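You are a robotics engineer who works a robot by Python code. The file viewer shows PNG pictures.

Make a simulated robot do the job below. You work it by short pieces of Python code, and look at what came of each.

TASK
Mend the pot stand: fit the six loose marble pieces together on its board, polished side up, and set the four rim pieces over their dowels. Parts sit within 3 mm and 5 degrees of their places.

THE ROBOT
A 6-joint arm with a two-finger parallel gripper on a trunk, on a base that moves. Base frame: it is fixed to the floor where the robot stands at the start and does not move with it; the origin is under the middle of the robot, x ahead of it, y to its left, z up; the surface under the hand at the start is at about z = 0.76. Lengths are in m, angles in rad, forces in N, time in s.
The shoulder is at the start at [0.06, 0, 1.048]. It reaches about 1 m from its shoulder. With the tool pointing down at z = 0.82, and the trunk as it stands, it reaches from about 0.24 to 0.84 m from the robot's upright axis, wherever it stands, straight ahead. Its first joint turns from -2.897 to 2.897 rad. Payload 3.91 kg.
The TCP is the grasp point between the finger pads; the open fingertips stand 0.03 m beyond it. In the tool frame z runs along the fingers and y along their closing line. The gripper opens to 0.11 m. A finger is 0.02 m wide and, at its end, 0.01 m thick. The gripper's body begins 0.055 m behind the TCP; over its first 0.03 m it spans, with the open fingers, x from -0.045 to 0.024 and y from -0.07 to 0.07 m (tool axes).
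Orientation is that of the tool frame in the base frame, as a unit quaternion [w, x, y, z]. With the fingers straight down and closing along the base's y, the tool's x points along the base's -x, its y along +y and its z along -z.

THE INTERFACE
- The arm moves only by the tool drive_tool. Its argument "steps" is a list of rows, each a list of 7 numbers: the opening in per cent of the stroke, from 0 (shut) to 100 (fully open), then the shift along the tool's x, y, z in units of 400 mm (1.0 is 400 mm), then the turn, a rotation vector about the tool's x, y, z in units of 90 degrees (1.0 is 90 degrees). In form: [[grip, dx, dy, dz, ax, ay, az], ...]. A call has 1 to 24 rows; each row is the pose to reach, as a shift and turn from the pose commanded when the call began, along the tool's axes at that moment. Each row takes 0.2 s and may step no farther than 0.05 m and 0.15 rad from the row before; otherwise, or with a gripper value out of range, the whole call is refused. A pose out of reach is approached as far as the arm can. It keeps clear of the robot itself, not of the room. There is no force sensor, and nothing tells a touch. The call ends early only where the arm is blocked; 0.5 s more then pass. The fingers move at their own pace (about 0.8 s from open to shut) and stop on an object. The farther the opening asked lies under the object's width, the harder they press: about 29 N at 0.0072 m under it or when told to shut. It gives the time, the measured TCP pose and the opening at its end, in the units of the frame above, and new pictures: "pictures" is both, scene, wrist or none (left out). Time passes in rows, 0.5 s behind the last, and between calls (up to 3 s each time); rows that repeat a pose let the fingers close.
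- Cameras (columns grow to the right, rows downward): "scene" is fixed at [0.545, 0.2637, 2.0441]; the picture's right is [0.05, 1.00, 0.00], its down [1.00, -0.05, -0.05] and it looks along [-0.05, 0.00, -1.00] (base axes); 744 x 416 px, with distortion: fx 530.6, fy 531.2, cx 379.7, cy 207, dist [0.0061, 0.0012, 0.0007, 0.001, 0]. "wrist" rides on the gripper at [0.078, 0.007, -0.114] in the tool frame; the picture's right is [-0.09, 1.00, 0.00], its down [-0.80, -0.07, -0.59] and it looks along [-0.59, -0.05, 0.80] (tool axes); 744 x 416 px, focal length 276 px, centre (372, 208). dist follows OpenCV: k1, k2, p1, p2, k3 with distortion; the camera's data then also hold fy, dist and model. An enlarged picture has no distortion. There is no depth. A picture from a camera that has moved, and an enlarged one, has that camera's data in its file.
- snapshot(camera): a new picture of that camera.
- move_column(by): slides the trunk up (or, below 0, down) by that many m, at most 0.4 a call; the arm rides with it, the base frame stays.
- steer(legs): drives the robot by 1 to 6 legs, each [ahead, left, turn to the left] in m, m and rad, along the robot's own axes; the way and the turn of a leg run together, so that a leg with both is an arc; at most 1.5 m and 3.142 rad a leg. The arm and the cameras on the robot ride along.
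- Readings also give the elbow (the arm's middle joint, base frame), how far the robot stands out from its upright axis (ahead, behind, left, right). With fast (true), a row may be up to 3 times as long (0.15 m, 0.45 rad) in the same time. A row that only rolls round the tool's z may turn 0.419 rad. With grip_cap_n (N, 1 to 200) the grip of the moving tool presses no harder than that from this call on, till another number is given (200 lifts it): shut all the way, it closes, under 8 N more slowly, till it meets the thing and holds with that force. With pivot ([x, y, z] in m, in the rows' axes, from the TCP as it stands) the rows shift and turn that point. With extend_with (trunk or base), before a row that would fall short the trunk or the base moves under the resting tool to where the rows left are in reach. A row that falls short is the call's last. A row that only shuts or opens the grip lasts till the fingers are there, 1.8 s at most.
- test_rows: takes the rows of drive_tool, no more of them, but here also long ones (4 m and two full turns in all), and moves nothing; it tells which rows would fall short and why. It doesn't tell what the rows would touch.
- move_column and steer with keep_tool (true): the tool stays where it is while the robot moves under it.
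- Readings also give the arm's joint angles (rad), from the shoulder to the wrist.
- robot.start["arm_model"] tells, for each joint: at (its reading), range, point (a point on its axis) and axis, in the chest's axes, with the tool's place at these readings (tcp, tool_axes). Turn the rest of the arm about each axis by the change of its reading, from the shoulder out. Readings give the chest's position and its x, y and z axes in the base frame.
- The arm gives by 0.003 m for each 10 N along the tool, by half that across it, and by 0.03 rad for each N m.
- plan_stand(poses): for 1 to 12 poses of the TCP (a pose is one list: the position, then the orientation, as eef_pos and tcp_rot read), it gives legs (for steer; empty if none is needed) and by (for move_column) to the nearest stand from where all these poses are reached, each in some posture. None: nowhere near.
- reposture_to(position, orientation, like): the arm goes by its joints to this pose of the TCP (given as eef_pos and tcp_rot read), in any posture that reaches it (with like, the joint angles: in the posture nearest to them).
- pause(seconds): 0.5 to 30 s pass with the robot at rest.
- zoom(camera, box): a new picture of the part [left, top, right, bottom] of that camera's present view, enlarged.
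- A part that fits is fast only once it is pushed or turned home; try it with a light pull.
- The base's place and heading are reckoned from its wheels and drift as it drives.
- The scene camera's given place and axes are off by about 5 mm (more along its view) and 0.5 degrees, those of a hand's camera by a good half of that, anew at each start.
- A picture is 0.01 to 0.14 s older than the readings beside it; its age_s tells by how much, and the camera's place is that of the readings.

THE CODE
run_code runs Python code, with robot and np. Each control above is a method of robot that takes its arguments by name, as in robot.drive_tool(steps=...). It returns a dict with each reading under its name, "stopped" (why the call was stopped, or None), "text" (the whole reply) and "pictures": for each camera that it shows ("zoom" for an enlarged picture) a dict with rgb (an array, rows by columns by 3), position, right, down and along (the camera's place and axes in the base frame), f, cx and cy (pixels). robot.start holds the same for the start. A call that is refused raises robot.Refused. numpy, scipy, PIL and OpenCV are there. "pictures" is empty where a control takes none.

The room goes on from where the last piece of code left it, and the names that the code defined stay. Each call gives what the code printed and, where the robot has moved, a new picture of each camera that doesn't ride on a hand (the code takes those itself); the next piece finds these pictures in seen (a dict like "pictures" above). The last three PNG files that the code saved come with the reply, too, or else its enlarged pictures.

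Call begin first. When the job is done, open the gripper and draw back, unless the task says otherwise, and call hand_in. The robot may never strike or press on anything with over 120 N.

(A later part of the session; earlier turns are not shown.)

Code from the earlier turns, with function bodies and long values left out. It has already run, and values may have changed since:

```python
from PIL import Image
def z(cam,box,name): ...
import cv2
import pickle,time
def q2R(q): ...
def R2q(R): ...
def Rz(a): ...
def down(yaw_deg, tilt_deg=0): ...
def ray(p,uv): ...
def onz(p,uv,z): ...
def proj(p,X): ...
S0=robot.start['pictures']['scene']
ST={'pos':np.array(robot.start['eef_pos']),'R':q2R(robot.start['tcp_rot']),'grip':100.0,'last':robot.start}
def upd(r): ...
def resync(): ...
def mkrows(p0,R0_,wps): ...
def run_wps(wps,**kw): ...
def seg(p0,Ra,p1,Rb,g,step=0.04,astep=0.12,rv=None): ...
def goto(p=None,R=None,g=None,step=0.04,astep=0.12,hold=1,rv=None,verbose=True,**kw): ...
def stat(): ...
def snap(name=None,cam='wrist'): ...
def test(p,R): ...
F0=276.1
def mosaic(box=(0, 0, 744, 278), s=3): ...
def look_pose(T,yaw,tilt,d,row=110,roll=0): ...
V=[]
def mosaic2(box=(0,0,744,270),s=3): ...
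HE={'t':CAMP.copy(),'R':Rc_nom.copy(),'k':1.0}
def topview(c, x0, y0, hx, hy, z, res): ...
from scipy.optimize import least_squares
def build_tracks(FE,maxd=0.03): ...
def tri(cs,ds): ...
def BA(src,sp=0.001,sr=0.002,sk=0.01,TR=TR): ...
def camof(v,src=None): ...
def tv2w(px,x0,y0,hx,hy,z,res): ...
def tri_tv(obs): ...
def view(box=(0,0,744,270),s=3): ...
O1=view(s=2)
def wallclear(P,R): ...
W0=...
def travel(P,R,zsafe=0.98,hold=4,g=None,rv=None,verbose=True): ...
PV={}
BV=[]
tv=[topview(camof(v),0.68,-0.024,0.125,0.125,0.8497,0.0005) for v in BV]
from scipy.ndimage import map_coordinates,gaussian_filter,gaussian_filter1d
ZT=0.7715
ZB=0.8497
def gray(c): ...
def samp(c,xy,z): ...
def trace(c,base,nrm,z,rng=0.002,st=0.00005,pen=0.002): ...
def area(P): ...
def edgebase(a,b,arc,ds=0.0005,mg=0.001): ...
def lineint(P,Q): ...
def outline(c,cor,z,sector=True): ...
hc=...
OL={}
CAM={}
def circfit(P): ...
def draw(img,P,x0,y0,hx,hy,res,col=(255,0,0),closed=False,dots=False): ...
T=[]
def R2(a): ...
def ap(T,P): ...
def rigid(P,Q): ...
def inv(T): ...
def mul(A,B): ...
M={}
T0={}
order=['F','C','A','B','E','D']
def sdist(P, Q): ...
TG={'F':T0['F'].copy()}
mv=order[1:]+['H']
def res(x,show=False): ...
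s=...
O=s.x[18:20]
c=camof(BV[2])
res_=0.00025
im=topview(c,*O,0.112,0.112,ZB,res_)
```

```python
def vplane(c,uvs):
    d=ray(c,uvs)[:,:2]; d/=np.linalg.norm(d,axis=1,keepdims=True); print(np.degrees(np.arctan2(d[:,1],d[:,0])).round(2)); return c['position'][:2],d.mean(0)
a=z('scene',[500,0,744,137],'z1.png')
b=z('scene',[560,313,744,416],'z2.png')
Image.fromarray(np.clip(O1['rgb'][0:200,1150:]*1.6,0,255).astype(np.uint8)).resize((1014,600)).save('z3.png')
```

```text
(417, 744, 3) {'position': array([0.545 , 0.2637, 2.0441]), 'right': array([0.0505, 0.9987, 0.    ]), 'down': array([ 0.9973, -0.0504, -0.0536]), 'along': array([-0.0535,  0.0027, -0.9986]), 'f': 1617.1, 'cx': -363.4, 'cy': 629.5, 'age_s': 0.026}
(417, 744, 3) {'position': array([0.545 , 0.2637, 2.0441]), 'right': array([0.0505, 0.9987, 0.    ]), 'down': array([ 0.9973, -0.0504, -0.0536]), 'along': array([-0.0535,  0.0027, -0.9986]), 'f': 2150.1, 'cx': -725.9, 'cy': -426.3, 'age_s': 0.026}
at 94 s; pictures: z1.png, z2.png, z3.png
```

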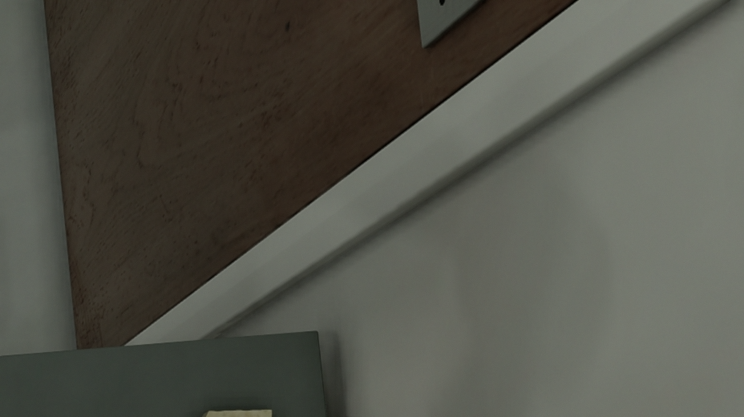

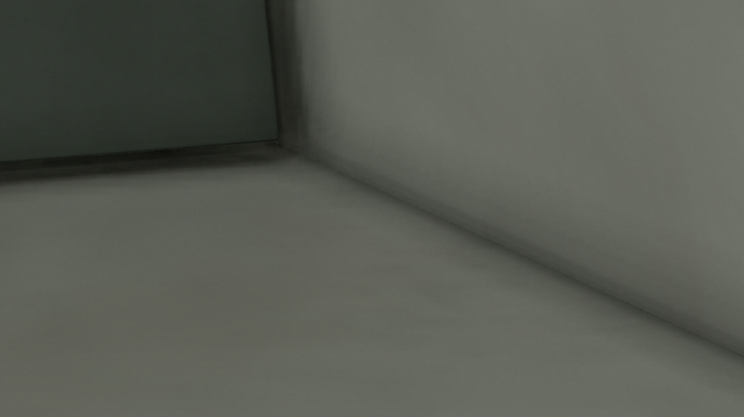

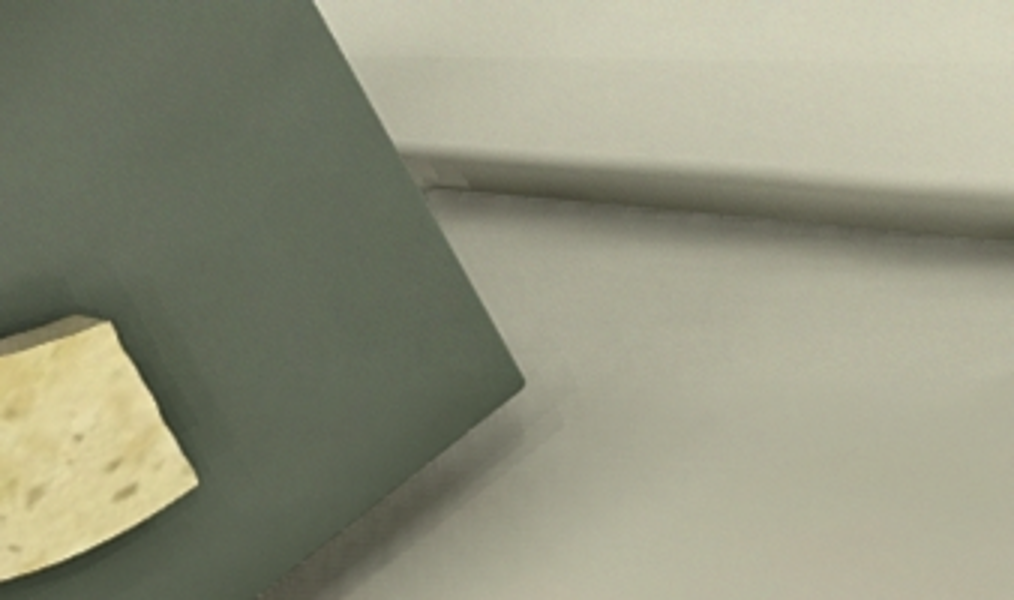

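```python
for k,m in M.items():
    P=[];N=[];ID=[]
    for i,e in enumerate(m['E']):
        es=e.copy(); 
        t=np.gradient(gaussian_filter1d(e,4,axis=0,mode='nearest'),axis=0); t/=np.linalg.norm(t,axis=1,keepdims=True)
        P.append(e[2:-2:2]); N.append(np.c_[t[:,1],-t[:,0]][2:-2:2]); ID.append(np.full(len(P[-1]),i))
    m['P']=np.vstack(P); m['N']=np.vstack(N); m['ID']=np.concatenate(ID)
    m['poly']=np.vstack([np.vstack([m['cor'][i],e]) for i,e in enumerate(m['E'])])
def badmask(c):
    if 'bad' not in c:
        im=cv2.GaussianBlur(c['rgb'],(0,0),1.5).astype(np.float32); s=c['f']/F0
        b=((im[...,1]>1.35*im[...,0]+2)).astype(np.uint8)
        b=cv2.morphologyEx(b,cv2.MORPH_OPEN,np.ones((3,3),np.uint8))
        H,W=b.shape; u=(np.arange(W)-c['cx'])/s+372; v=(np.arange(H)-c['cy'])/s+208
        b[v[:,None]>(255-(u[None]-180)*(19/375)-2)]=1; b[c['rgb'].sum(2)==0]=1
        b[:2]=1;b[-2:]=1;b[:,:2]=1;b[:,-2:]=1
        c['bad']=cv2.dilate(b,np.ones((int(2*s)|1,)*2,np.uint8))
    return c['bad']
def to3(T,P,z,tilt=(0,0)):
    Q=np.asarray(P)@R2(T[2]).T; return np.c_[Q+T[:2],z+Q@np.array(tilt)]
def inpoly(poly,P):
    pl=(poly*1e3).astype(np.float32); return np.array([cv2.pointPolygonTest(pl,(float(p[0]*1e3),float(p[1]*1e3)),True) for p in P])*1e-3
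def fit(c,P,N,T,z,dof=3,rngs=(0.004,0.002,0.001,0.0005,0.0003),occ=None,sign=1,verbose=True,name='',tilt=(0,0)):
    x=np.r_[T,z,tilt].astype(float); bad=badmask(c); G_=gray(c); st=0.00005
    for rng in rngs:
        X=to3(x[:3],P,x[3],x[4:]); Nw=N@R2(x[2]).T; N3=np.c_[Nw,Nw@x[4:]]; o=np.arange(-rng-0.0005,rng+0.0005+st/2,st)
        Q=X[:,None]+o[None,:,None]*N3[:,None]; uv=(proj(c,Q.reshape(-1,3))-.5)
        I=map_coordinates(G_,[uv[:,1],uv[:,0]],order=1,mode='nearest').reshape(len(P),-1)
        B=map_coordinates(bad,[uv[:,1],uv[:,0]],order=0,mode='constant',cval=1).reshape(len(P),-1)>0
        ok=~B[:,max(0,len(o)//2-25):len(o)//2+25].any(1)
        if occ is not None: ok&=~occ(X)
        G=-sign*gaussian_filter1d(I,2.5,axis=1,order=1,mode='nearest')/(np.maximum(I.max(1,keepdims=True),20)); G[B]=0
        j=G[:,10:-10].argmax(1)+10; ia=np.arange(len(P)); gm_=G[ia,j]
        jj=j[:,None]+np.arange(-5,6); w=np.maximum(G[ia[:,None],jj]-0.4*gm_[:,None],1e-9); off=(w*o[jj]).sum(1)/w.sum(1)
        ok&=gm_>0.008
        if ok.sum()<12: print(name,'too few edge points'); return None
        Y=(X+off[:,None]*N3)[ok]; D=Y-c['position']; Pk=P[ok]; Nk=N[ok]
        def r(y):
            xx=x.copy(); xx[:dof]=y; n=np.r_[-xx[4:],1]; t=((np.r_[xx[:2],xx[3]]-c['position'])@n)/(D@n); W=c['position'][:2]+t[:,None]*D[:,:2]
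            return ((ap(inv(xx[:3]),W)-Pk)*Nk).sum(1)*1e3
        s=least_squares(r,x[:dof],loss='cauchy',f_scale=max(rng*1e3/4,0.06),x_scale=[1e-3,1e-3,0.02,1e-3,0.02,0.02][:dof]); x[:dof]=s.x
    e=r(s.x); inl=np.abs(e)<0.15
    out=dict(T=x[:3].copy(),z=x[3],tilt=x[4:].copy(),n=int(inl.sum()),N=len(P),rms=float(np.sqrt((e[inl]**2).mean())),ok=np.where(ok)[0][inl],Y=Y[inl])
    if verbose: print('%s x %.2f y %.2f ang %.2f z %.2f tilt %s inl %d/%d/%d rms %.3f'%(name,x[0]*1e3,x[1]*1e3,np.degrees(x[2]),x[3]*1e3,np.degrees(x[4:]).round(2),inl.sum(),ok.sum(),len(P),out['rms']))
    return out
for v in BV+[V[0],V[3]]:
    c=camof(v); fit(c,M['F']['P'],M['F']['N'],TG['F'],ZB,4,name='F')
for v in V[:8]:
    c=camof(v); fit(c,M['C']['P'],M['C']['N'],T0['C'],ZT,4,name='C')
# thickness from E's near bottom edges
c=CAM['E']; s=np.isin(M['E']['ID'],[2,3]); 
for zz in np.arange(0.7575,0.7625,0.0005):
    W=ap(T0['E'],M['E']['P'][s]); Nw=M['E']['N'][s]@R2(T0['E'][2]).T
    print(round(zz,4),(samp(c,W-0.00015*Nw,zz)-samp(c,W+0.00015*Nw,zz)).mean().round(1),end=' | ')
```

```text
F x 715.69 y -29.94 ang -17.92 z 848.70 tilt [0. 0.] inl 206/206/206 rms 0.030
F x 716.31 y -30.27 ang -17.92 z 850.31 tilt [0. 0.] inl 206/206/206 rms 0.025
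F x 715.84 y -29.60 ang -17.95 z 849.73 tilt [0. 0.] inl 206/206/206 rms 0.007
F x 716.08 y -29.61 ang -17.91 z 849.74 tilt [0. 0.] inl 157/158/206 rms 0.045
F x 716.31 y -29.72 ang -17.92 z 849.66 tilt [0. 0.] inl 177/177/206 rms 0.028
C x 632.20 y 209.76 ang -141.85 z 772.41 tilt [0. 0.] inl 193/193/199 rms 0.035
C x 632.27 y 210.19 ang -141.86 z 772.47 tilt [0. 0.] inl 199/199/199 rms 0.026
C x 632.54 y 210.49 ang -141.87 z 772.59 tilt [0. 0.] inl 154/154/199 rms 0.023
C x 632.32 y 209.97 ang -141.85 z 772.70 tilt [0. 0.] inl 193/199/199 rms 0.049
C x 632.53 y 209.99 ang -141.81 z 772.83 tilt [0. 0.] inl 199/199/199 rms 0.049
C x 632.54 y 210.31 ang -141.85 z 773.14 tilt [0. 0.] inl 195/195/199 rms 0.051
C x 632.34 y 209.79 ang -141.86 z 772.82 tilt [0. 0.] inl 195/199/199 rms 0.045
C x 631.89 y 210.44 ang -141.92 z 772.79 tilt [0. 0.] inl 161/165/199 rms 0.045
0.7575 1.9 | 0.758 4.3 | 0.7585 8.0 | 0.759 15.2 | 0.7595 20.2 | 0.76 15.4 | 0.7605 9.7 | 0.761 6.8 | 0.7615 5.1 | 0.762 4.0 | 0.7625 3.3 |
at 94 s; pictures: none, as the robot has not moved
```

```python
SC={}
for k in 'CABH':
    ss=[]
    for v in V:
        c=camof(v); f_=fit(c,M[k]['P'],M[k]['N'],T0[k],ZT,4,verbose=False,name=k) if (lambda u:(0<u[0]<2232)&(0<u[1]<750))(proj(c,np.r_[T0[k][:2],ZT])[0]) else None
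        if f_ and f_['n']>0.8*f_['N']: ss.append((c['position'][2]-ZT)/(c['position'][2]-f_['z']))
    SC[k]=np.mean(ss); print(k,np.round(ss,4))
allk=order+['H']
def res2(x,show=False):
    T={'F':TG['F']}; T.update({k:x[3*i:3*i+3] for i,k in enumerate(mv)}); O=x[18:20]; Rr=x[20]; gap=x[21]; sc=dict(zip(allk,x[22:])); r=[]
    g=lambda k,e: ap(T[k],M[k]['E'][e]*sc[k]); gc=lambda k,e: ap(T[k],M[k]['cor'][e]*sc[k])
    for i,a in enumerate(order):
        b=order[(i+1)%6]
        d1=sdist(g(b,3)[3:-3],g(a,1)); d2=sdist(g('H',i)[3:-3],g(a,2)); d3=np.linalg.norm(g(a,0)-O,axis=1)-Rr
        r+=[d1-gap,d2-gap,d3]
        if show: print(a,b,'side gap %.2f sd %.2f | hex gap %.2f sd %.2f | arc %.2f sd %.2f'%tuple(1e3*np.array([d1.mean(),d1.std(),d2.mean(),d2.std(),d3.mean(),d3.std()])))
    r.append(np.array([(sc[k]-SC.get(k,1))*(0.4 if k in SC else 0.1) for k in allk]))
    return np.concatenate(r)*1e3
s=least_squares(res2,np.r_[np.concatenate([TG[k] for k in mv]),O,0.0837,0.0007,np.ones(7)],x_scale=[1e-3,1e-3,0.02]*6+[1e-3]*4+[0.01]*7); res2(s.x,True); print(s.x[18:22],dict(zip(allk,s.x[22:].round(4))))
SOL=s.x.copy()
c=camof(V[8]); uv=proj(c,[0.5802,0.0228,0.843])[0].astype(int); a=cv2.resize(c['rgb'][uv[1]-35:uv[1]+35,uv[0]-35:uv[0]+35],(500,500),interpolation=cv2.INTER_CUBIC)
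c=camof(PV['R4'][0]); uv=proj(c,[0.63,0.745,0.77])[0].astype(int); b=cv2.resize(c['rgb'][uv[1]-125:uv[1]+125,uv[0]-250:uv[0]+250],(1000,500),interpolation=cv2.INTER_CUBIC)
Image.fromarray(np.clip(np.hstack([a*1.4,b*2.5]),0,255).astype(np.uint8)).save('w.png')
```

```text
C [1.003  1.0034 1.004  1.0045 1.0052 1.0044 1.0041 1.0039 1.006 ]
A [0.9994 0.9986 1.0021]
B too few edge points
B [0.9995 0.9992 1.0001]
H [1.0001 1.0002 1.0017 1.0018]
F C side gap 0.67 sd 0.04 | hex gap 0.67 sd 0.03 | arc -0.00 sd 0.02
C A side gap 0.67 sd 0.02 | hex gap 0.67 sd 0.04 | arc -0.00 sd 0.02
A B side gap 0.67 sd 0.03 | hex gap 0.66 sd 0.03 | arc 0.00 sd 0.02
B E side gap 0.67 sd 0.03 | hex gap 0.67 sd 0.02 | arc 0.00 sd 0.02
E D side gap 0.68 sd 0.02 | hex gap 0.67 sd 0.03 | arc -0.00 sd 0.02
D F side gap 0.67 sd 0.05 | hex gap 0.66 sd 0.03 | arc 0.00 sd 0.02
[ 0.66894005 -0.01452177  0.08377511  0.0006698 ] {'F': np.float64(1.0023), 'C': np.float64(1.0044), 'A': np.float64(0.9998), 'B': np.float64(0.9996), 'E': np.float64(1.0033), 'D': np.float64(0.9999), 'H': np.float64(1.0007)}
at 94 s; pictures: w.png
```

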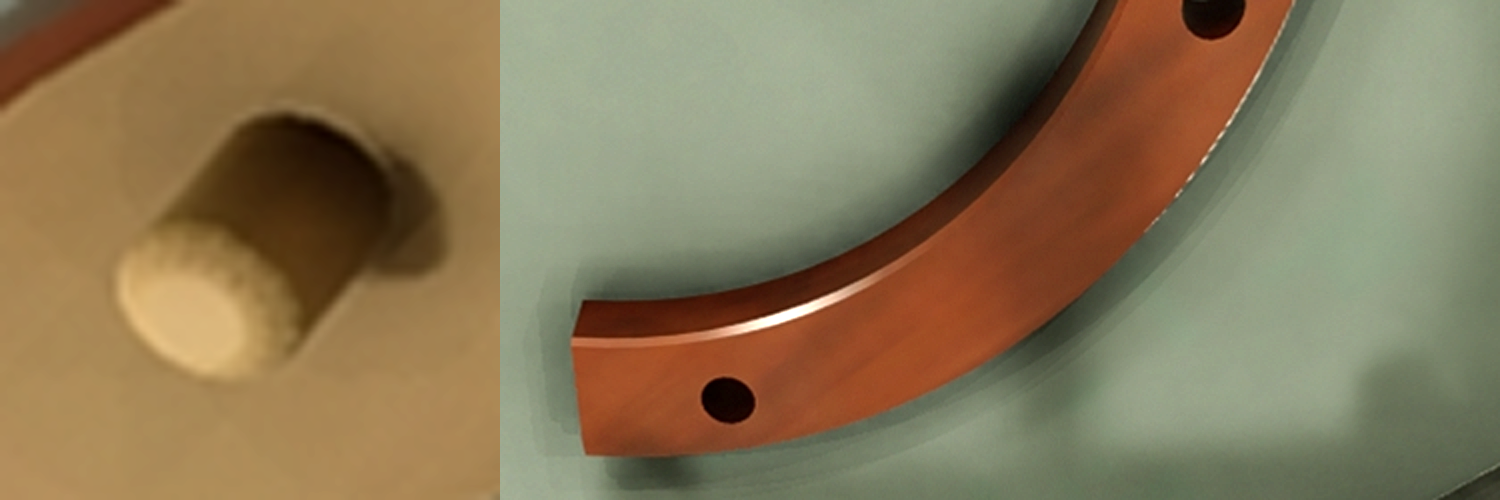

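```python
for k,sc in zip(allk,SOL[22:]):
    m=M[k]; m['cor']=m['cor']*sc; m['E']=[e*sc for e in m['E']]; m['P']=m['P']*sc; m['poly']=m['poly']*sc
for i,k in enumerate(mv): TG[k]=SOL[3*i:3*i+3].copy()
O=SOL[18:20].copy(); RM=SOL[20]
def T4(T,dz):
    A=np.eye(4); A[:2,:2]=R2(T[2]); A[:2,3]=T[:2]; A[2,3]=dz; return A
def yawof(R): return np.degrees(np.arctan2(-R[0,1],R[1,1]))
travel([0.705,-0.03,0.91],down(0),zsafe=0.95)
def meas():
    v=view((248,100,496,238),3); c=camof(v); f_=fit(c,M['F']['P'],M['F']['N'],TG['F'],ZB,4,verbose=False)
    A=T4(mul(TG['F'],inv(f_['T'])),ZB-f_['z']); P=A[:3,:3]@v['apos']+A[:3,3]; R=A[:3,:3]@v['aR']
    C=P+R@HE['t']
    print('cmd',(ST['pos']*1e3).round(1),'vis-cmd',((P-ST['pos'])*1e3).round(2),'read-cmd',((v['apos']-ST['pos'])*1e3).round(2),'yaw',round(yawof(R)-yawof(ST['R']),2),'tilt',np.degrees(R[:2,2]).round(2),f_['n'])
meas()
for d in [(0,0,0),(.5,0,0),(.5,0,0),(1,0,0),(-.5,0,0),(-.5,0,0),(-1,0,0),(0,.5,0),(0,.5,0),(0,1,0),(0,-.5,0),(0,-.5,0),(0,-1,0),(0,0,-1),(0,0,-1),(0,0,-10),(0,0,12)]:
    goto(ST['pos']+np.array(d)*1e-3,hold=3,verbose=False); meas()
```

```text
at [ 0.7052 -0.0292  0.9097] err mm [ 0.2  0.8 -0.3] deg [ 0.   -0.11  0.  ] w 0.1099 q [ 0.26  0.95  0.    1.14  0.    1.05 -0.26] t 98.1
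cmd [705. -30. 910.] vis-cmd [-0.41  0.53  0.44] read-cmd [ 0.18  0.74 -0.42] yaw -0.04 tilt [0.12 0.06] 206
cmd [705. -30. 910.] vis-cmd [-0.42  0.51  0.46] read-cmd [ 0.18  0.69 -0.42] yaw -0.04 tilt [0.12 0.06] 206
cmd [705.5 -30.  910. ] vis-cmd [-0.91  0.51  0.46] read-cmd [-0.32  0.69 -0.42] yaw -0.05 tilt [0.12 0.06] 206
cmd [706. -30. 910.] vis-cmd [-0.49  0.96  0.46] read-cmd [-0.34 -0.05  0.53] yaw -0.05 tilt [0.19 0.03] 205
cmd [707. -30. 910.] vis-cmd [-0.54  0.4   0.65] read-cmd [-0.57 -0.18 -0.04] yaw -0.07 tilt [ 0.1  -0.01] 206
cmd [706.5 -30.  910. ] vis-cmd [-0.02  0.41  0.69] read-cmd [-0.01 -0.13  0.01] yaw -0.08 tilt [ 0.1  -0.01] 206
cmd [706. -30. 910.] vis-cmd [-0.56  0.84 -0.19] read-cmd [-0.67  0.94 -0.1 ] yaw -0.05 tilt [0.1  0.05] 204
cmd [705. -30. 910.] vis-cmd [-1.31  0.18 -0.2 ] read-cmd [-0.52 -0.19 -0.83] yaw -0.04 tilt [0.15 0.03] 206
cmd [705.  -29.5 910. ] vis-cmd [-1.33  0.14 -0.07] read-cmd [-0.52 -0.24 -0.68] yaw -0.05 tilt [0.15 0.02] 206
cmd [705. -29. 910.] vis-cmd [-0.35  0.02  1.09] read-cmd [ 0.4  -0.48  1.6 ] yaw -0.05 tilt [0.14 0.04] 205
cmd [705. -28. 910.] vis-cmd [-0.39  0.5   1.18] read-cmd [-0.61  0.76  1.03] yaw -0.06 tilt [0.16 0.03] 206
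cmd [705.  -28.5 910. ] vis-cmd [-0.48 -0.04  0.47] read-cmd [-0.3   0.1  -0.48] yaw -0.09 tilt [ 0.1  -0.03] 204
cmd [705. -29. 910.] vis-cmd [0.43 0.31 0.67] read-cmd [0.09 0.08 0.73] yaw -0.06 tilt [ 0.15 -0.01] 206
cmd [705. -30. 910.] vis-cmd [0.39 0.69 0.83] read-cmd [1.5  0.36 1.2 ] yaw -0.08 tilt [ 0.13 -0.  ] 206
cmd [705. -30. 909.] vis-cmd [0.3  0.12 0.92] read-cmd [ 0.53 -0.16  0.69] yaw -0.07 tilt [0.12 0.01] 206
 too few edge points
Traceback (most recent call last):
  File "code27", line 17, in <module>
    goto(ST['pos']+np.array(d)*1e-3,hold=3,verbose=False); meas()
                                                           ~~~~^^
  File "code27", line 12, in meas
    A=T4(mul(TG['F'],inv(f_['T'])),ZB-f_['z']); P=A[:3,:3]@v['apos']+A[:3,3]; R=A[:3,:3]@v['aR']
                         ~~^^^^^
TypeError: 'NoneType' object is not subscriptable
at 112 s; pictures: scene, 380_zoom.png, 381_zoom.png, 382_zoom.png
```

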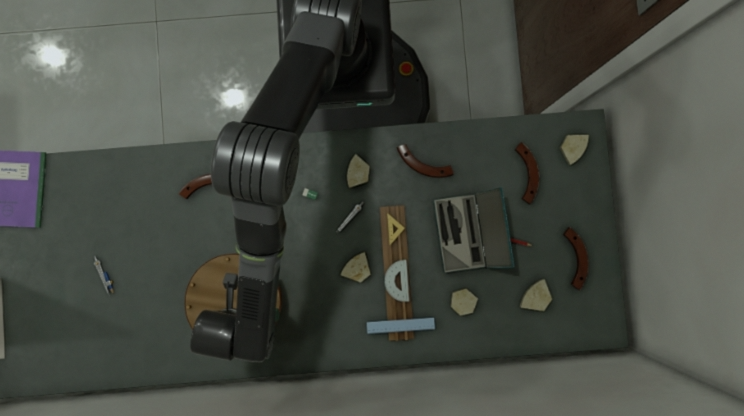

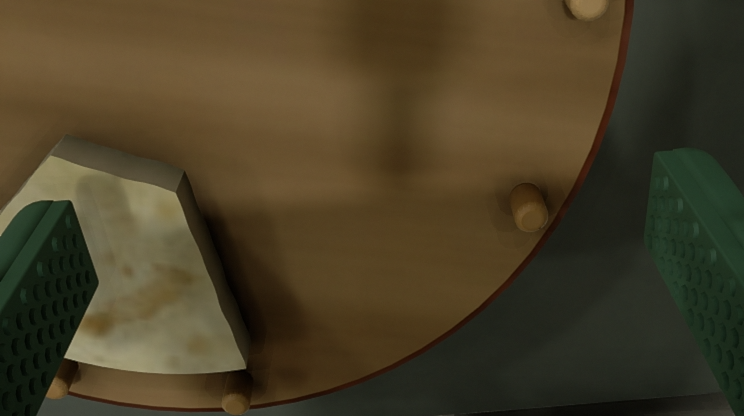

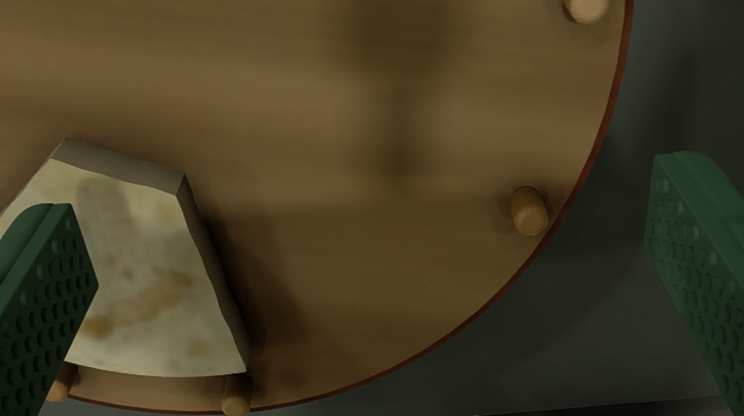

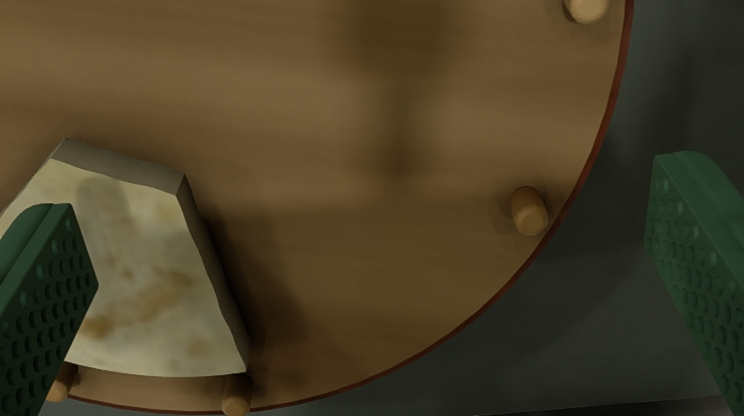

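```python
print(ST['last']['text'])
goto(ST['pos']+[0,0,0.10],hold=2)
P,R=look_pose((0.675,-0.08,0.85),0,8,0.33,110); travel(P,R,zsafe=1.0)
v=view((186,0,558,250),3); 
Image.fromarray(topview(camof(v),0.68,-0.06,0.16,0.2,ZB,0.0005)).save('w.png')
S1=snap(cam='scene'); d=np.abs(S1['rgb'].astype(int)-S0['rgb']).astype(np.uint8)
Image.fromarray(np.clip(d*3,0,255).astype(np.uint8)).save('d.png')
```

```text
clock: 111.6
eef_pos: [0.7049, -0.0292, 0.9097]
tcp_rot: [0.001, 0.0, 1.0, 0.0]
gripper_width: 0.1099
joint angles: [0.264, 0.956, 0.0, 1.133, 0.0, 1.047, -0.257]
elbow: [0.4394, 0.1071, 1.3369]
joints allow a turn about the tool's z of: [3.142, -2.618]
trunk travel left (down, up): [-0.463, 0.077]
robot x, y, heading: [0.0685, 0.1878, 0.011]
stands out: [0.702, 0.28, 0.28, 0.292]
chest position: [0.0719, 0.1885, 1.0481]
chest axes: [[1.0, 0.0056, -0.0017], [-0.0056, 1.0, 0.0007], [0.0017, -0.0007, 1.0]]
at [ 0.705  -0.0307  1.0093] err mm [ 0.  -0.7  1.3] deg [ 0.   -0.11  0.  ] w 0.1099 q [ 0.26  0.83  0.    1.06  0.    1.25 -0.26] t 113.0
at [ 0.6827 -0.0787  1.0513] err mm [-3.  -0.7 -0.9] deg [-0.11  0.15  0.01] w 0.1099 q [ 0.34  0.85  0.    0.91 -0.05  1.51 -0.32] t 114.4
at 114 s; pictures: scene, w.png, d.png
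```

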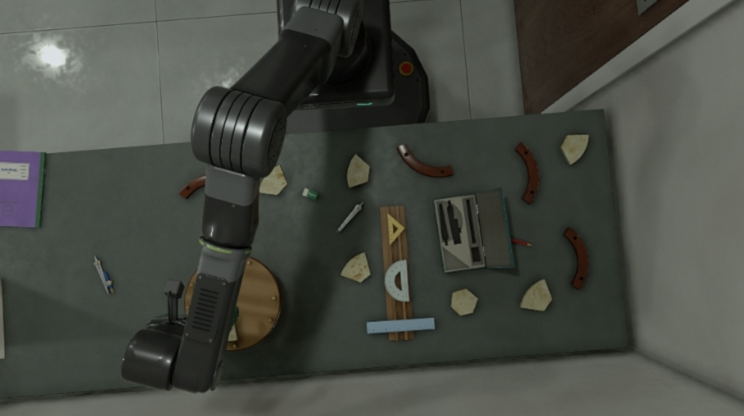

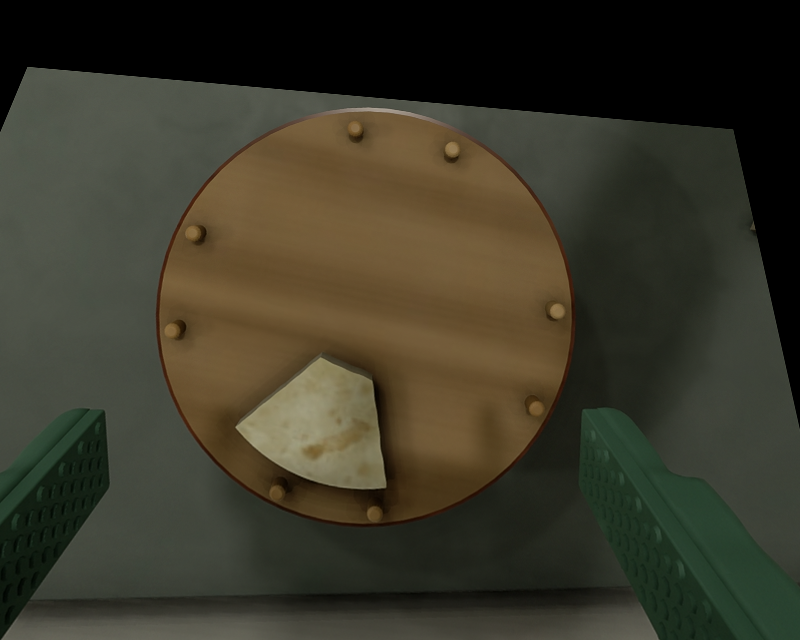

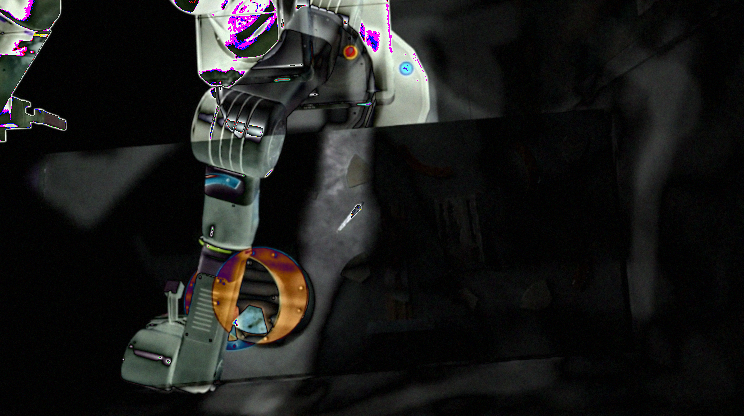

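```python
TB={k:mul(inv(np.r_[O,0.]),TG[k]) for k in TG}
cF=np.array([tv2w(p,0.68,-0.06,0.16,0.2,ZB,0.0005)[:2] for p in [(236,427),(386,488),(372,380),(321,356)]])
c=camof(v); f_=fit(c,M['F']['P'],M['F']['N'],rigid(M['F']['cor'],cF),ZB,4,name='F'); BP=mul(f_['T'],inv(TB['F'])); print(BP[:2],np.degrees(BP[2])); BV.append(v)
def fitz(c,P,N,dz,T,z,dof=4,rngs=(0.003,0.0015,0.0008,0.0004),occ=None,name='',verbose=True,W=None):
    # level model with per-point heights
    x=np.r_[T,z].astype(float); bad=badmask(c); G_=gray(c); st=0.00005
    for rng in rngs:
        X=np.c_[ap(x[:3],P),x[3]+dz]; N3=np.c_[N@R2(x[2]).T,0*dz]; o=np.arange(-rng-0.0005,rng+0.0005+st/2,st)
        uv=proj(c,(X[:,None]+o[None,:,None]*N3[:,None]).reshape(-1,3))-.5
        I=map_coordinates(G_,[uv[:,1],uv[:,0]],order=1,mode='nearest').reshape(len(P),-1)
        B=map_coordinates(bad,[uv[:,1],uv[:,0]],order=0,mode='constant',cval=1).reshape(len(P),-1)>0
        ok=~B[:,max(0,len(o)//2-25):len(o)//2+25].any(1)
        if occ is not None: ok&=~occ(X)
        nv=ok.sum()
        G=-gaussian_filter1d(I,2.5,axis=1,order=1,mode='nearest')/(np.maximum(I.max(1,keepdims=True),20)); G[B]=0
        j=G[:,10:-10].argmax(1)+10; ia=np.arange(len(P)); gm_=G[ia,j]
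        jj=j[:,None]+np.arange(-5,6); w=np.maximum(G[ia[:,None],jj]-0.4*gm_[:,None],1e-9); off=(w*o[jj]).sum(1)/w.sum(1)
        ok&=gm_>0.008
        if ok.sum()<12: print(name,'too few edge points'); return None
        Y=(X+off[:,None]*N3)[ok]; D=Y-c['position']; Pk=P[ok]; Nk=N[ok]; dk=dz[ok]
        def r(y):
            xx=x.copy(); xx[:dof]=y; t=(xx[3]+dk-c['position'][2])/D[:,2]; Wd=c['position'][:2]+t[:,None]*D[:,:2]
            return np.r_[((ap(inv(xx[:3]),Wd)-Pk)*Nk).sum(1)*1e3,(xx[2]-T[2])*20,(xx[3]-z)*50]
        s=least_squares(r,x[:dof],loss='cauchy',f_scale=max(rng*1e3/4,0.08),x_scale=[1e-3,1e-3,0.02,1e-3][:dof]); x[:dof]=s.x
    e=r(s.x)[:-2]; inl=np.abs(e)<0.2
    out=dict(T=x[:3].copy(),z=x[3],n=int(inl.sum()),nv=int(nv),rms=float(np.sqrt((e[inl]**2).mean())),ok=np.where(ok)[0][inl],Y=Y[inl])
    if verbose: print('%s x %.2f y %.2f ang %.2f z %.2f inl %d/%d rms %.3f'%(name,x[0]*1e3,x[1]*1e3,np.degrees(x[2]),x[3]*1e3,inl.sum(),nv,out['rms']))
    return out
th=np.radians(np.arange(0,360,1.0)); U=np.c_[np.cos(th),np.sin(th)]
rad=[]
for vv,bp in [(BV[0],np.r_[O,0]),(BV[1],np.r_[O,0]),(BV[2],np.r_[O,0]),(BV[3],BP),(V[0],np.r_[O,0]),(V[3],np.r_[O,0])]:
    c=camof(vv); f_=fit(c,M['F']['P'],M['F']['N'],mul(bp,TB['F']),ZB,4,verbose=False); b=mul(f_['T'],inv(TB['F'])); zb=f_['z']-0.012
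    o=np.arange(0.103,0.110,0.00005); Q=ap(b,(U[:,None]*o[None,:,None]).reshape(-1,2)).reshape(360,-1,2); I=samp(c,Q,zb); G=-gaussian_filter1d(I,2.5,axis=1,order=1)/I.max(1,keepdims=True).clip(20)
    rr=o[G.argmax(1)]; ok=(G.max(1)>0.015)&(I.min(1)>3); med=np.median(rr[ok]); ok&=np.abs(rr-med)<0.0008
    cc,r_,sd=circfit(U[ok]*rr[ok,None]); print((cc*1e3).round(2),round(r_*1e3,2),round(sd*1e3,3),ok.sum()); rad.append(np.where(ok,rr-U@cc-r_,np.nan))
print((np.nanmedian(rad,0)[100:140]*1e3).round(2))
```

```text
F x 726.72 y -95.55 ang -21.83 z 849.54 tilt [0. 0.] inl 205/206/206 rms 0.056
[ 0.68095568 -0.07732533] -3.8864554998721115
[-0.04 -0.11] 107.05 0.067 286
[-0.05 -0.09] 107.06 0.052 290
[-0.03 -0.1 ] 107.03 0.068 298
[ 0.02 -0.19] 106.92 0.074 312
[ 0.01 -0.09] 107.04 0.07 288
[-0.09 -0.07] 107.15 0.088 177
[-0.03  0.   -0.05  0.02  0.08  0.03 -0.02 -0.01 -0.02  0.    0.09 -0.   -0.05 -0.07 -0.03  0.    0.02 -0.06 -0.09 -0.08 -0.06  0.02 -0.02 -0.07
 -0.09 -0.04 -0.01  0.06 -0.   -0.03 -0.02  0.01  0.08  0.08 -0.01 -0.02 -0.02  0.01  0.09  0.04]
at 114 s; pictures: none, as the robot has not moved
```

```python
RB=0.10704; CB=np.array([-0.00004,-0.0001])
DANG=np.radians([6.9,66.9,96.9,156.9,186.9,246.9,276.9,336.9]); DOW=0.096*np.c_[np.cos(DANG),np.sin(DANG)]
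GR={}
def plangrip(k,lat,flip):
    e=ap(TB[k],M[k]['E'][2 if k!='H' else 0]); t=e[-1]-e[0]; t/=np.linalg.norm(t); n=-np.array([t[1],-t[0]])
    for it in range(2):
        l=np.array([-n[1],n[0]]); s=np.abs(e@l-lat)<0.010
        # support line of the inner edge under the pad
        best=min(((np.mean(e[s]@(R2(a)@n))-np.min(e[s]@(R2(a)@n)),a) for a in np.radians(np.arange(-5,5,0.1)))); n=R2(best[1])@n
    l=np.array([-n[1],n[0]]); pl=ap(TB[k],M[k]['poly']); s=np.abs(pl@l-lat)<0.010
    a,b=(pl[s]@n).min(),(pl[s]@n).max(); ctr=(a+b)/2*n+lat*l; yaw=np.arctan2(n[1],n[0])+(np.pi/2 if flip else -np.pi/2)
    G=mul(inv(TB[k]),np.r_[ctr,yaw]); GR[k]=dict(G=G,w=b-a)
    wr=lambda a:(np.degrees(a)+180)%360-180
    print(k,'n %.1f w %.1f'%(np.degrees(np.arctan2(n[1],n[0])),(b-a)*1e3),'pick yaw %.0f place yaw %.0f'%(wr(T0[k][2]+G[2]),wr(BP[2]+yaw)),'dowel lat',((DOW@l-lat)[DOW@n>0.08]*1e3).round(1),'inner corners',((e[[0,-1]]@l-lat)*1e3).round(1),'com',round((pl.mean(0)@l-lat)*1e3,1))
plangrip('A',-0.0065,False); plangrip('B',0.006,True); plangrip('D',0.001,True); plangrip('C',0.003,False); plangrip('E',-0.002,True)
def toolat(T,z): return np.r_[T[:2],z],down(np.degrees(T[2]))
def viewpts(X,s=3,mg=14):
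    c=camof(dict(apos=ST['mpos'],aR=ST['mR'],f=F0,cx=372,cy=208,rgb=None)); uv=proj(c,X)
    l,t=np.maximum(uv.min(0)-mg,0).astype(int); r_,b=np.minimum(uv.max(0)+mg,[744,258]).astype(int)
    return view((l,t,r_,b),s)
def turn_rv(R):
    # yaw change that keeps the last joint inside its range
    y0=yawof(ST['R']); y1=yawof(R); return np.array([0,0,np.radians(y1-y0)])
def level_to(P,R,zsafe):
    # travel with a pure yaw turn, never through +-180
    p0=ST['pos']; Ra=down(yawof(ST['R']))
    if p0[2]<zsafe or np.abs(ST['R']-Ra).max()>0.02: goto(np.r_[p0[:2],max(p0[2],zsafe)],Ra,step=0.03,hold=0,verbose=False)
    else: Ra=ST['R']
    y0,y1=yawof(ST['R']),yawof(R); a=ST['pos'].copy(); b=np.r_[P[:2],max(P[2],zsafe)]
    n=int(max(1,np.ceil(np.linalg.norm(b-a)/0.035),np.ceil(abs(y1-y0)/6.5)))
    w=[(a+(b-a)*i/n,down(y0+(y1-y0)*i/n),ST['grip']) for i in range(1,n+1)]; w+=[w[-1]]
    if b[2]>P[2]: w+=seg(b,w[-1][1],np.array(P),R,ST['grip'],0.025)
    w+=[(np.array(P),R,ST['grip'])]*3; run_wps(w); stat()
def show(c,items,ctr,h,z,name='w.png',res=0.0002,gain=1.3):
    im=np.clip(topview(c,*ctr,h,h,z,res)*gain,0,255).astype(np.uint8)
    for P,col in items: draw(im,P,*ctr,h,h,res,col,closed=True)
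    if name: Image.fromarray(im).save(name)
    return im
def fingers(T,w):
    return [ap(T,np.array([[-.01,s*w/2],[.01,s*w/2],[.01,s*(w/2+.01)],[-.01,s*(w/2+.01)]])) for s in(1,-1)]
def locate(k,T,z=ZT):
    v=viewpts(np.c_[ap(T,M[k]['poly']),np.full(len(M[k]['poly']),z)]); c=camof(v)
    f_=fit(c,M[k]['P'],M[k]['N'],T,z,3,rngs=(0.003,0.002),verbose=False,name=k); f_=fit(c,M[k]['P'],M[k]['N'],f_['T'],z,4,rngs=(0.0015,0.001,0.0005,0.0003),name=k)
    return v,c,f_
def hover(k,zsafe=0.98):
    P,R=toolat(mul(T0[k],GR[k]['G']),0.83); print('wall',wallclear(P,R))
    ST['grip']=min(100,(GR[k]['w']+0.02)/0.11*100); level_to(P,R,zsafe)
    v,c,f_=locate(k,T0[k]); Tt=np.r_[v['apos'][:2],np.radians(yawof(v['aR']))]
    show(c,[(ap(f_['T'],M[k]['poly']),(255,0,0))]+[(p,(0,255,255)) for p in fingers(Tt,ST['w'])],f_['T'][:2],0.065,f_['z'])
    return v,c,f_
v,c,f_=hover('A')
```

```text
A n 89.1 w 52.7 pick yaw 132 place yaw -5 dowel lat [-29.8  19.5] inner corners [30.6 -2.9] com 15.6
B n 163.5 w 51.1 pick yaw -8 place yaw -110 dowel lat [-17.1  32.1] inner corners [  7.4 -26.6] com -12.0
D n -73.5 w 57.6 pick yaw -38 place yaw 13 dowel lat [-17.] inner corners [  9.9 -21.1] com -6.9
C n 35.6 w 56.4 pick yaw 126 place yaw -58 dowel lat [-49.2  46.8] inner corners [ 14.5 -13.7] com 1.3
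E n -140.5 w 52.9 pick yaw 146 place yaw -54 dowel lat [-49.7  46.2] inner corners [ 15.9 -15.2] com 0.5
wall 0.38
at [0.397  0.03   0.8307] err mm [0.4 2.2 0.7] deg [ 0.    0.   -0.01] w 0.0731 q [ 0.33  0.75  0.    2.12  0.    0.27 -2.63] t 123.1
A x 412.15 y 21.22 ang -133.39 z 771.28 tilt [0. 0.] inl 184/184/200 rms 0.030
at 123 s; pictures: scene, w.png
```

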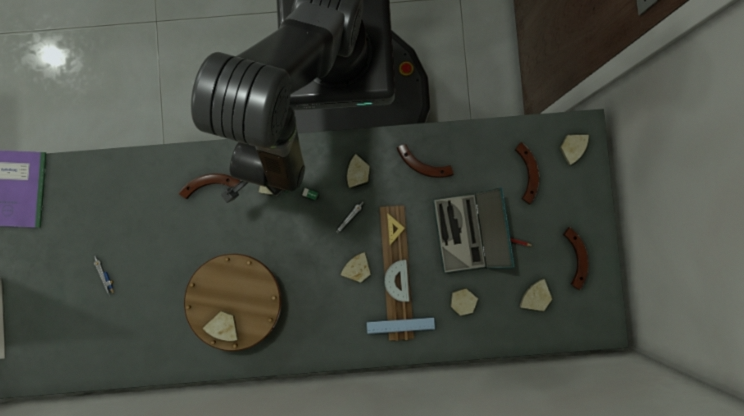

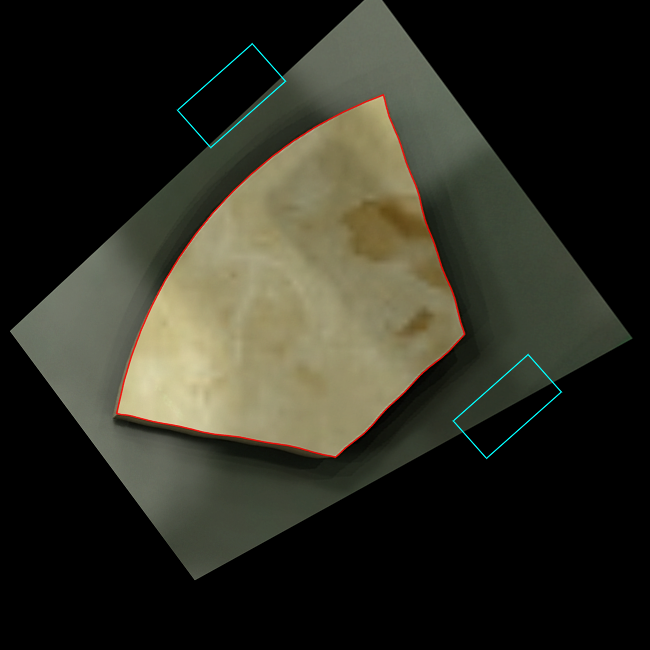

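```python
plangrip('A',-0.0035,False)
def wrap(a): return (a+np.pi)%(2*np.pi)-np.pi
def shift(d,dyaw=0,hold=3,step=0.012,verbose=False,about=None):
    # move the commanded pose by d and turn it by dyaw about the TCP
    goto(ST['pos']+np.array(d),Rz(dyaw)@ST['R'],hold=hold,step=step,verbose=verbose)
def griperr(k,v,f_,depth):
    Tg=mul(f_['T'],GR[k]['G']); d=np.r_[Tg[:2],f_['z']+0.03-depth]-v['apos']; dy=wrap(Tg[2]-np.radians(yawof(v['aR'])))
    print('to go mm',(d*1e3).round(2),'yaw',np.degrees(dy).round(2),'lean',np.degrees(v['aR'][:2,2]).round(2)); return d,dy
def descend(k,v,f_,depth=0.009,z=ZT):
    d,dy=griperr(k,v,f_,depth); shift(d+[0,0,0.003],dy)
    for i in range(3):
        v,c,f_=locate(k,f_['T'],z); d,dy=griperr(k,v,f_,depth)
        if np.abs(d).max()<0.0007: break
        if i<2: shift(d,dy)
    stat(); return v,c,f_
v,c,f_=descend('A',v,f_)
p=snap('w.png')
```

```text
A n 90.4 w 52.9 pick yaw 133 place yaw -3 dowel lat [-34.8  14.3] inner corners [26.9 -6.6] com 11.2
to go mm [  2.81  -4.39 -38.93] yaw 1.22 lean [-0.    0.01]
A x 412.29 y 20.74 ang -133.39 z 771.37 tilt [0. 0.] inl 171/179/200 rms 0.035
to go mm [ 0.59  2.02 -2.16] yaw 0.23 lean [-0.01  0.14]
A x 413.24 y 20.73 ang -133.38 z 771.06 tilt [0. 0.] inl 173/178/200 rms 0.036
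to go mm [ 0.04 -0.47  0.24] yaw -0.3 lean [-0.09  0.22]
at [0.4009 0.0261 0.7913] err mm [ 0.9  0.6 -0.6] deg [0.26 0.01 0.07] w 0.0731 q [ 0.34  0.88  0.    2.1   0.01  0.17 -2.67] t 125.5
at 126 s; pictures: scene, w.png
```

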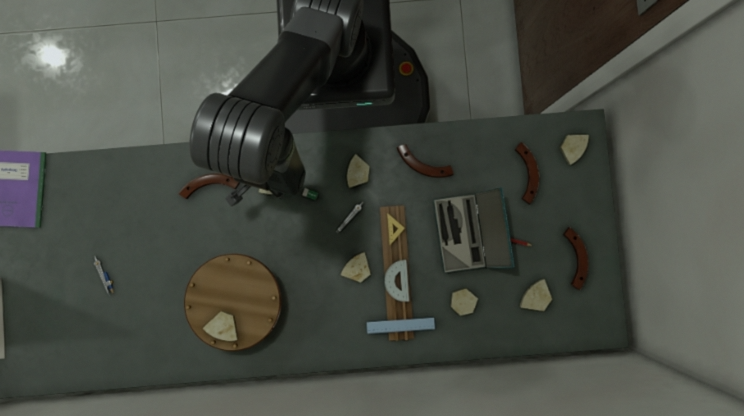

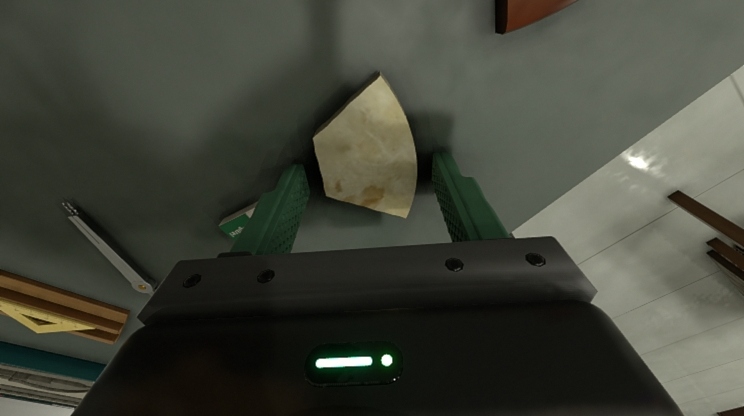

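```python
def grip(w,n=5):
    g=float(np.clip(w/0.11*100,0,100)); r=run_wps([(ST['pos'],ST['R'],g)]*n); print('width',ST['w']); return r
HELD={}
def inhand(k,v,f_):
    # 4x4 piece (top face) in the tool frame
    tx,ty=f_.get('tilt',(0,0)); n=np.array([-tx,-ty,1.]); n/=np.linalg.norm(n); ex=np.r_[np.cos(f_['T'][2]),np.sin(f_['T'][2]),0]; ex[2]=tx*ex[0]+ty*ex[1]; ex/=np.linalg.norm(ex)
    A=np.eye(4); A[:3,:3]=np.c_[ex,np.cross(n,ex),n]; A[:3,3]=np.r_[f_['T'][:2],f_['z']]
    Tt=np.eye(4); Tt[:3,:3]=v['aR']; Tt[:3,3]=v['apos']; return np.linalg.inv(Tt)@A
def heldpose(k,P,R):
    Tt=np.eye(4); Tt[:3,:3]=R; Tt[:3,3]=P; A=Tt@HELD[k]; n=A[:3,2]
    return np.r_[A[:2,3],np.arctan2(A[1,0],A[0,0])],A[2,3],-n[:2]/n[2]
def fitheld(k,v,c,dof=4,verbose=True):
    T,z_,tl=heldpose(k,v['apos'],v['aR']); return fit(c,M[k]['P'],M[k]['N'],T,z_,dof,rngs=(0.0015,0.001,0.0005,0.0003),name=k+' held',tilt=tl,verbose=verbose)
def viewheld(k):
    T,z_,tl=heldpose(k,ST['mpos'],ST['mR']); v=viewpts(to3(T,M[k]['poly'],z_),4); return v,camof(v)
def closelift(k,v,f_,squeeze=0.008):
    HELD[k]=inhand(k,v,f_); H0=HELD[k].copy()
    grip(GR[k]['w']+0.003,3); grip(GR[k]['w']-squeeze,6)
    v,c=viewheld(k); f_=fitheld(k,v,c,6); HELD[k]=inhand(k,v,f_); print('in hand',(HELD[k][:3,3]*1e3).round(2),'lean',np.degrees(HELD[k][:2,2]).round(2))
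    shift([0,0,0.025],step=0.008)
    v,c=viewheld(k); f_=fitheld(k,v,c,6); HELD[k]=inhand(k,v,f_); print('in hand',(HELD[k][:3,3]*1e3).round(2),'lean',np.degrees(HELD[k][:2,2]).round(2),'w',ST['w'])
    Image.fromarray(np.clip(v['rgb']*1.3,0,255).astype(np.uint8)).save('w.png'); return v,c,f_
v,c,f_=closelift('A',v,f_)
```

```text
width 0.0559
width 0.0516
A held x 411.52 y 20.32 ang -133.84 z 771.63 tilt [-0.05 -0.25] inl 141/148/200 rms 0.032
in hand [11.92 -5.93 20.77] lean [-0.16  0.14]
A held x 412.04 y 20.66 ang -133.87 z 797.86 tilt [-0.12 -0.29] inl 139/151/200 rms 0.026
in hand [11.89 -5.92 20.84] lean [-0.16  0.07] w 0.0516
at 131 s; pictures: scene, w.png
```

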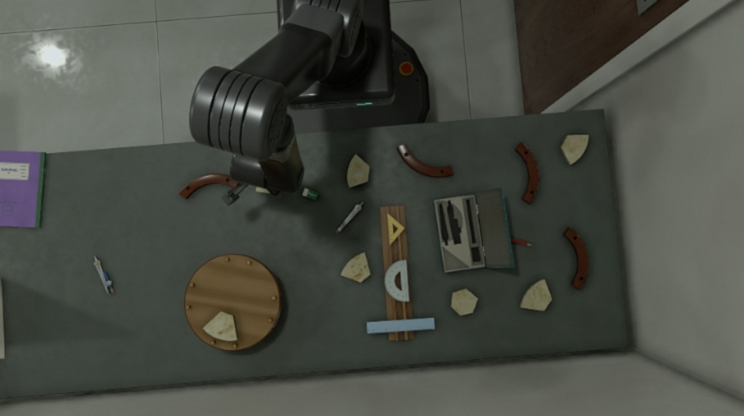

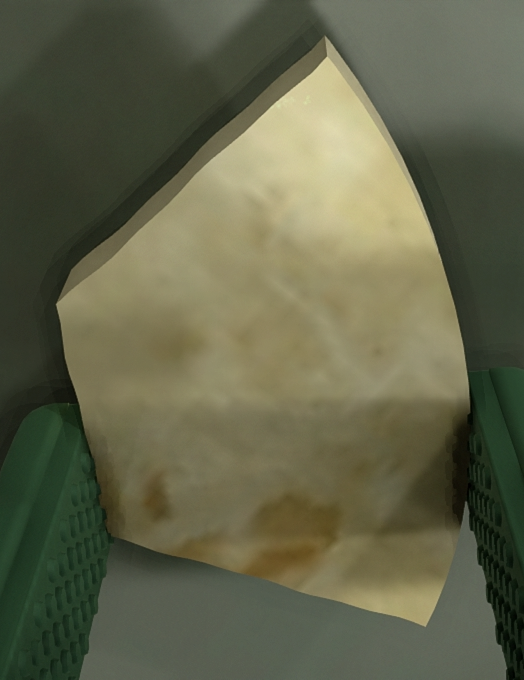

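```python
PL={'F':TB['F'].copy()}   # measured poses on the board
def occ_by(c,solids,grow=5):
    m=np.zeros(c['rgb'].shape[:2],np.uint8)
    for X in solids: cv2.fillConvexPoly(m,cv2.convexHull(np.round(proj(c,X)-.5).astype(np.int32)),1)
    m=cv2.dilate(m,np.ones((2*grow+1,)*2,np.uint8))
    def f(X):
        uv=proj(c,X)-.5; return map_coordinates(m,[uv[:,1],uv[:,0]],order=0,mode='constant',cval=0)>0
    return f
def heldsolid(k,v,below=None):
    T,z_,tl=heldpose(k,v['apos'],v['aR']); X=to3(T,M[k]['poly'],z_,tl); h=0.012 if below is None else np.clip(z_-below,0,0.012)
    return [np.vstack([X,X-[0,0,h]])]
def boardmodel(use=None,circle=True):
    P=[];N=[];dz=[]
    if circle: P.append(U*RB+CB); N.append(U); dz.append(np.full(len(U),-0.012))
    for k in (PL if use is None else use): P.append(ap(PL[k],M[k]['P'])); N.append(M[k]['N']@R2(PL[k][2]).T); dz.append(np.zeros(len(P[-1])))
    return np.vstack(P),np.vstack(N),np.concatenate(dz)
def viewboard(s=3,extra=None):
    X=np.c_[ap(BP,U*0.11),np.full(360,0.84)]
    if extra is not None: X=np.vstack([X,extra])
    c=camof(dict(apos=ST['mpos'],aR=ST['mR'],f=F0,cx=372,cy=208,rgb=None)); uv=proj(c,X); uv=uv[uv[:,1]<262]
    l,t=np.maximum(uv.min(0)-10,0).astype(int); r_=int(min(uv[:,0].max()+10,744)); v=view((l,t,r_,258),s); return v,camof(v)
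def fitboard(c,occ=None,use=None,circle=True,verbose=True):
    P,N,dz=boardmodel(use,circle); return fitz(c,P,N,dz,BP,ZB,occ=occ,name='board',verbose=verbose)
def outward(k,d): 
    T=TB[k].copy(); T[:2]+=d*T[:2]/np.linalg.norm(T[:2]); return T
def placeerr(k,Tgt,pic=True):
    T,z_,tl=heldpose(k,ST['mpos'],ST['mR']); v,c=viewboard(extra=to3(T,M[k]['poly'],z_))
    fh=fitheld(k,v,c,4,verbose=False); HELD[k]=inhand(k,v,fh)
    fb=fitboard(c,occ_by(c,heldsolid(k,v,ZB-0.012)))
    assert fb['n']>0.6*fb['nv'] and fb['n']>80,'board not found'
    assert fh['n']>70,'piece not found'
    cur=mul(inv(fb['T']),fh['T']); A=mul(mul(fb['T'],Tgt),inv(fh['T'])); d=ap(A,v['apos'][:2])-v['apos'][:2]; h=fh['z']-fb['z']
    print(' held inl',fh['n'],'in hand',(HELD[k][:3,3]*1e3).round(2),'| off mm',((cur[:2]-Tgt[:2])*1e3).round(2),'deg %.2f height %.2f'%(np.degrees(wrap(cur[2]-Tgt[2])),h*1e3),'tilt',np.degrees(fh['tilt']).round(2))
    if pic:
        im=np.clip(c['rgb']*1.3,0,255).astype(np.uint8)
        for X,col in [(fb['Y'],(255,0,0)),(fh['Y'],(0,0,255))]:
            for q in proj(c,X)[::2]: cv2.circle(im,(int(q[0]),int(q[1])),1,col,-1)
        Image.fromarray(im).save('w.png')
    return dict(d=d,dy=wrap(A[2]),h=h,cur=cur,v=v,c=c,fb=fb,fh=fh)
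def carry(k,Tgt,h=0.035,zsafe=0.98):
    T,z_,tl=heldpose(k,ST['pos'],ST['R']); Tt=np.r_[ST['pos'][:2],np.radians(yawof(ST['R']))]
    G=mul(inv(T),Tt); Tp=mul(mul(BP,Tgt),G); P,R=toolat(np.r_[Tp[:2],wrap(Tp[2])],ZB+h+ST['pos'][2]-z_); print('wall',wallclear(P,R)); level_to(P,R,zsafe)
carry('A',outward('A',0.0003),zsafe=0.94)
e=placeerr('A',outward('A',0.0003))
```

```text
wall 0.1
at [ 0.6873 -0.0198  0.9056] err mm [-1.  -0.1  0.1] deg [0.12 0.23 0.05] w 0.0516 q [ 0.26  0.92  0.    1.21  0.    1.01 -0.2 ] t 139.6
board x 680.65 y -77.65 ang -3.90 z 849.18 inl 297/307 rms 0.048
 held inl 124 in hand [11.92 -5.91 20.85] | off mm [-0.95  0.26] deg -0.04 height 35.30 tilt [-0.36  0.11]
at 140 s; pictures: scene, w.png
```

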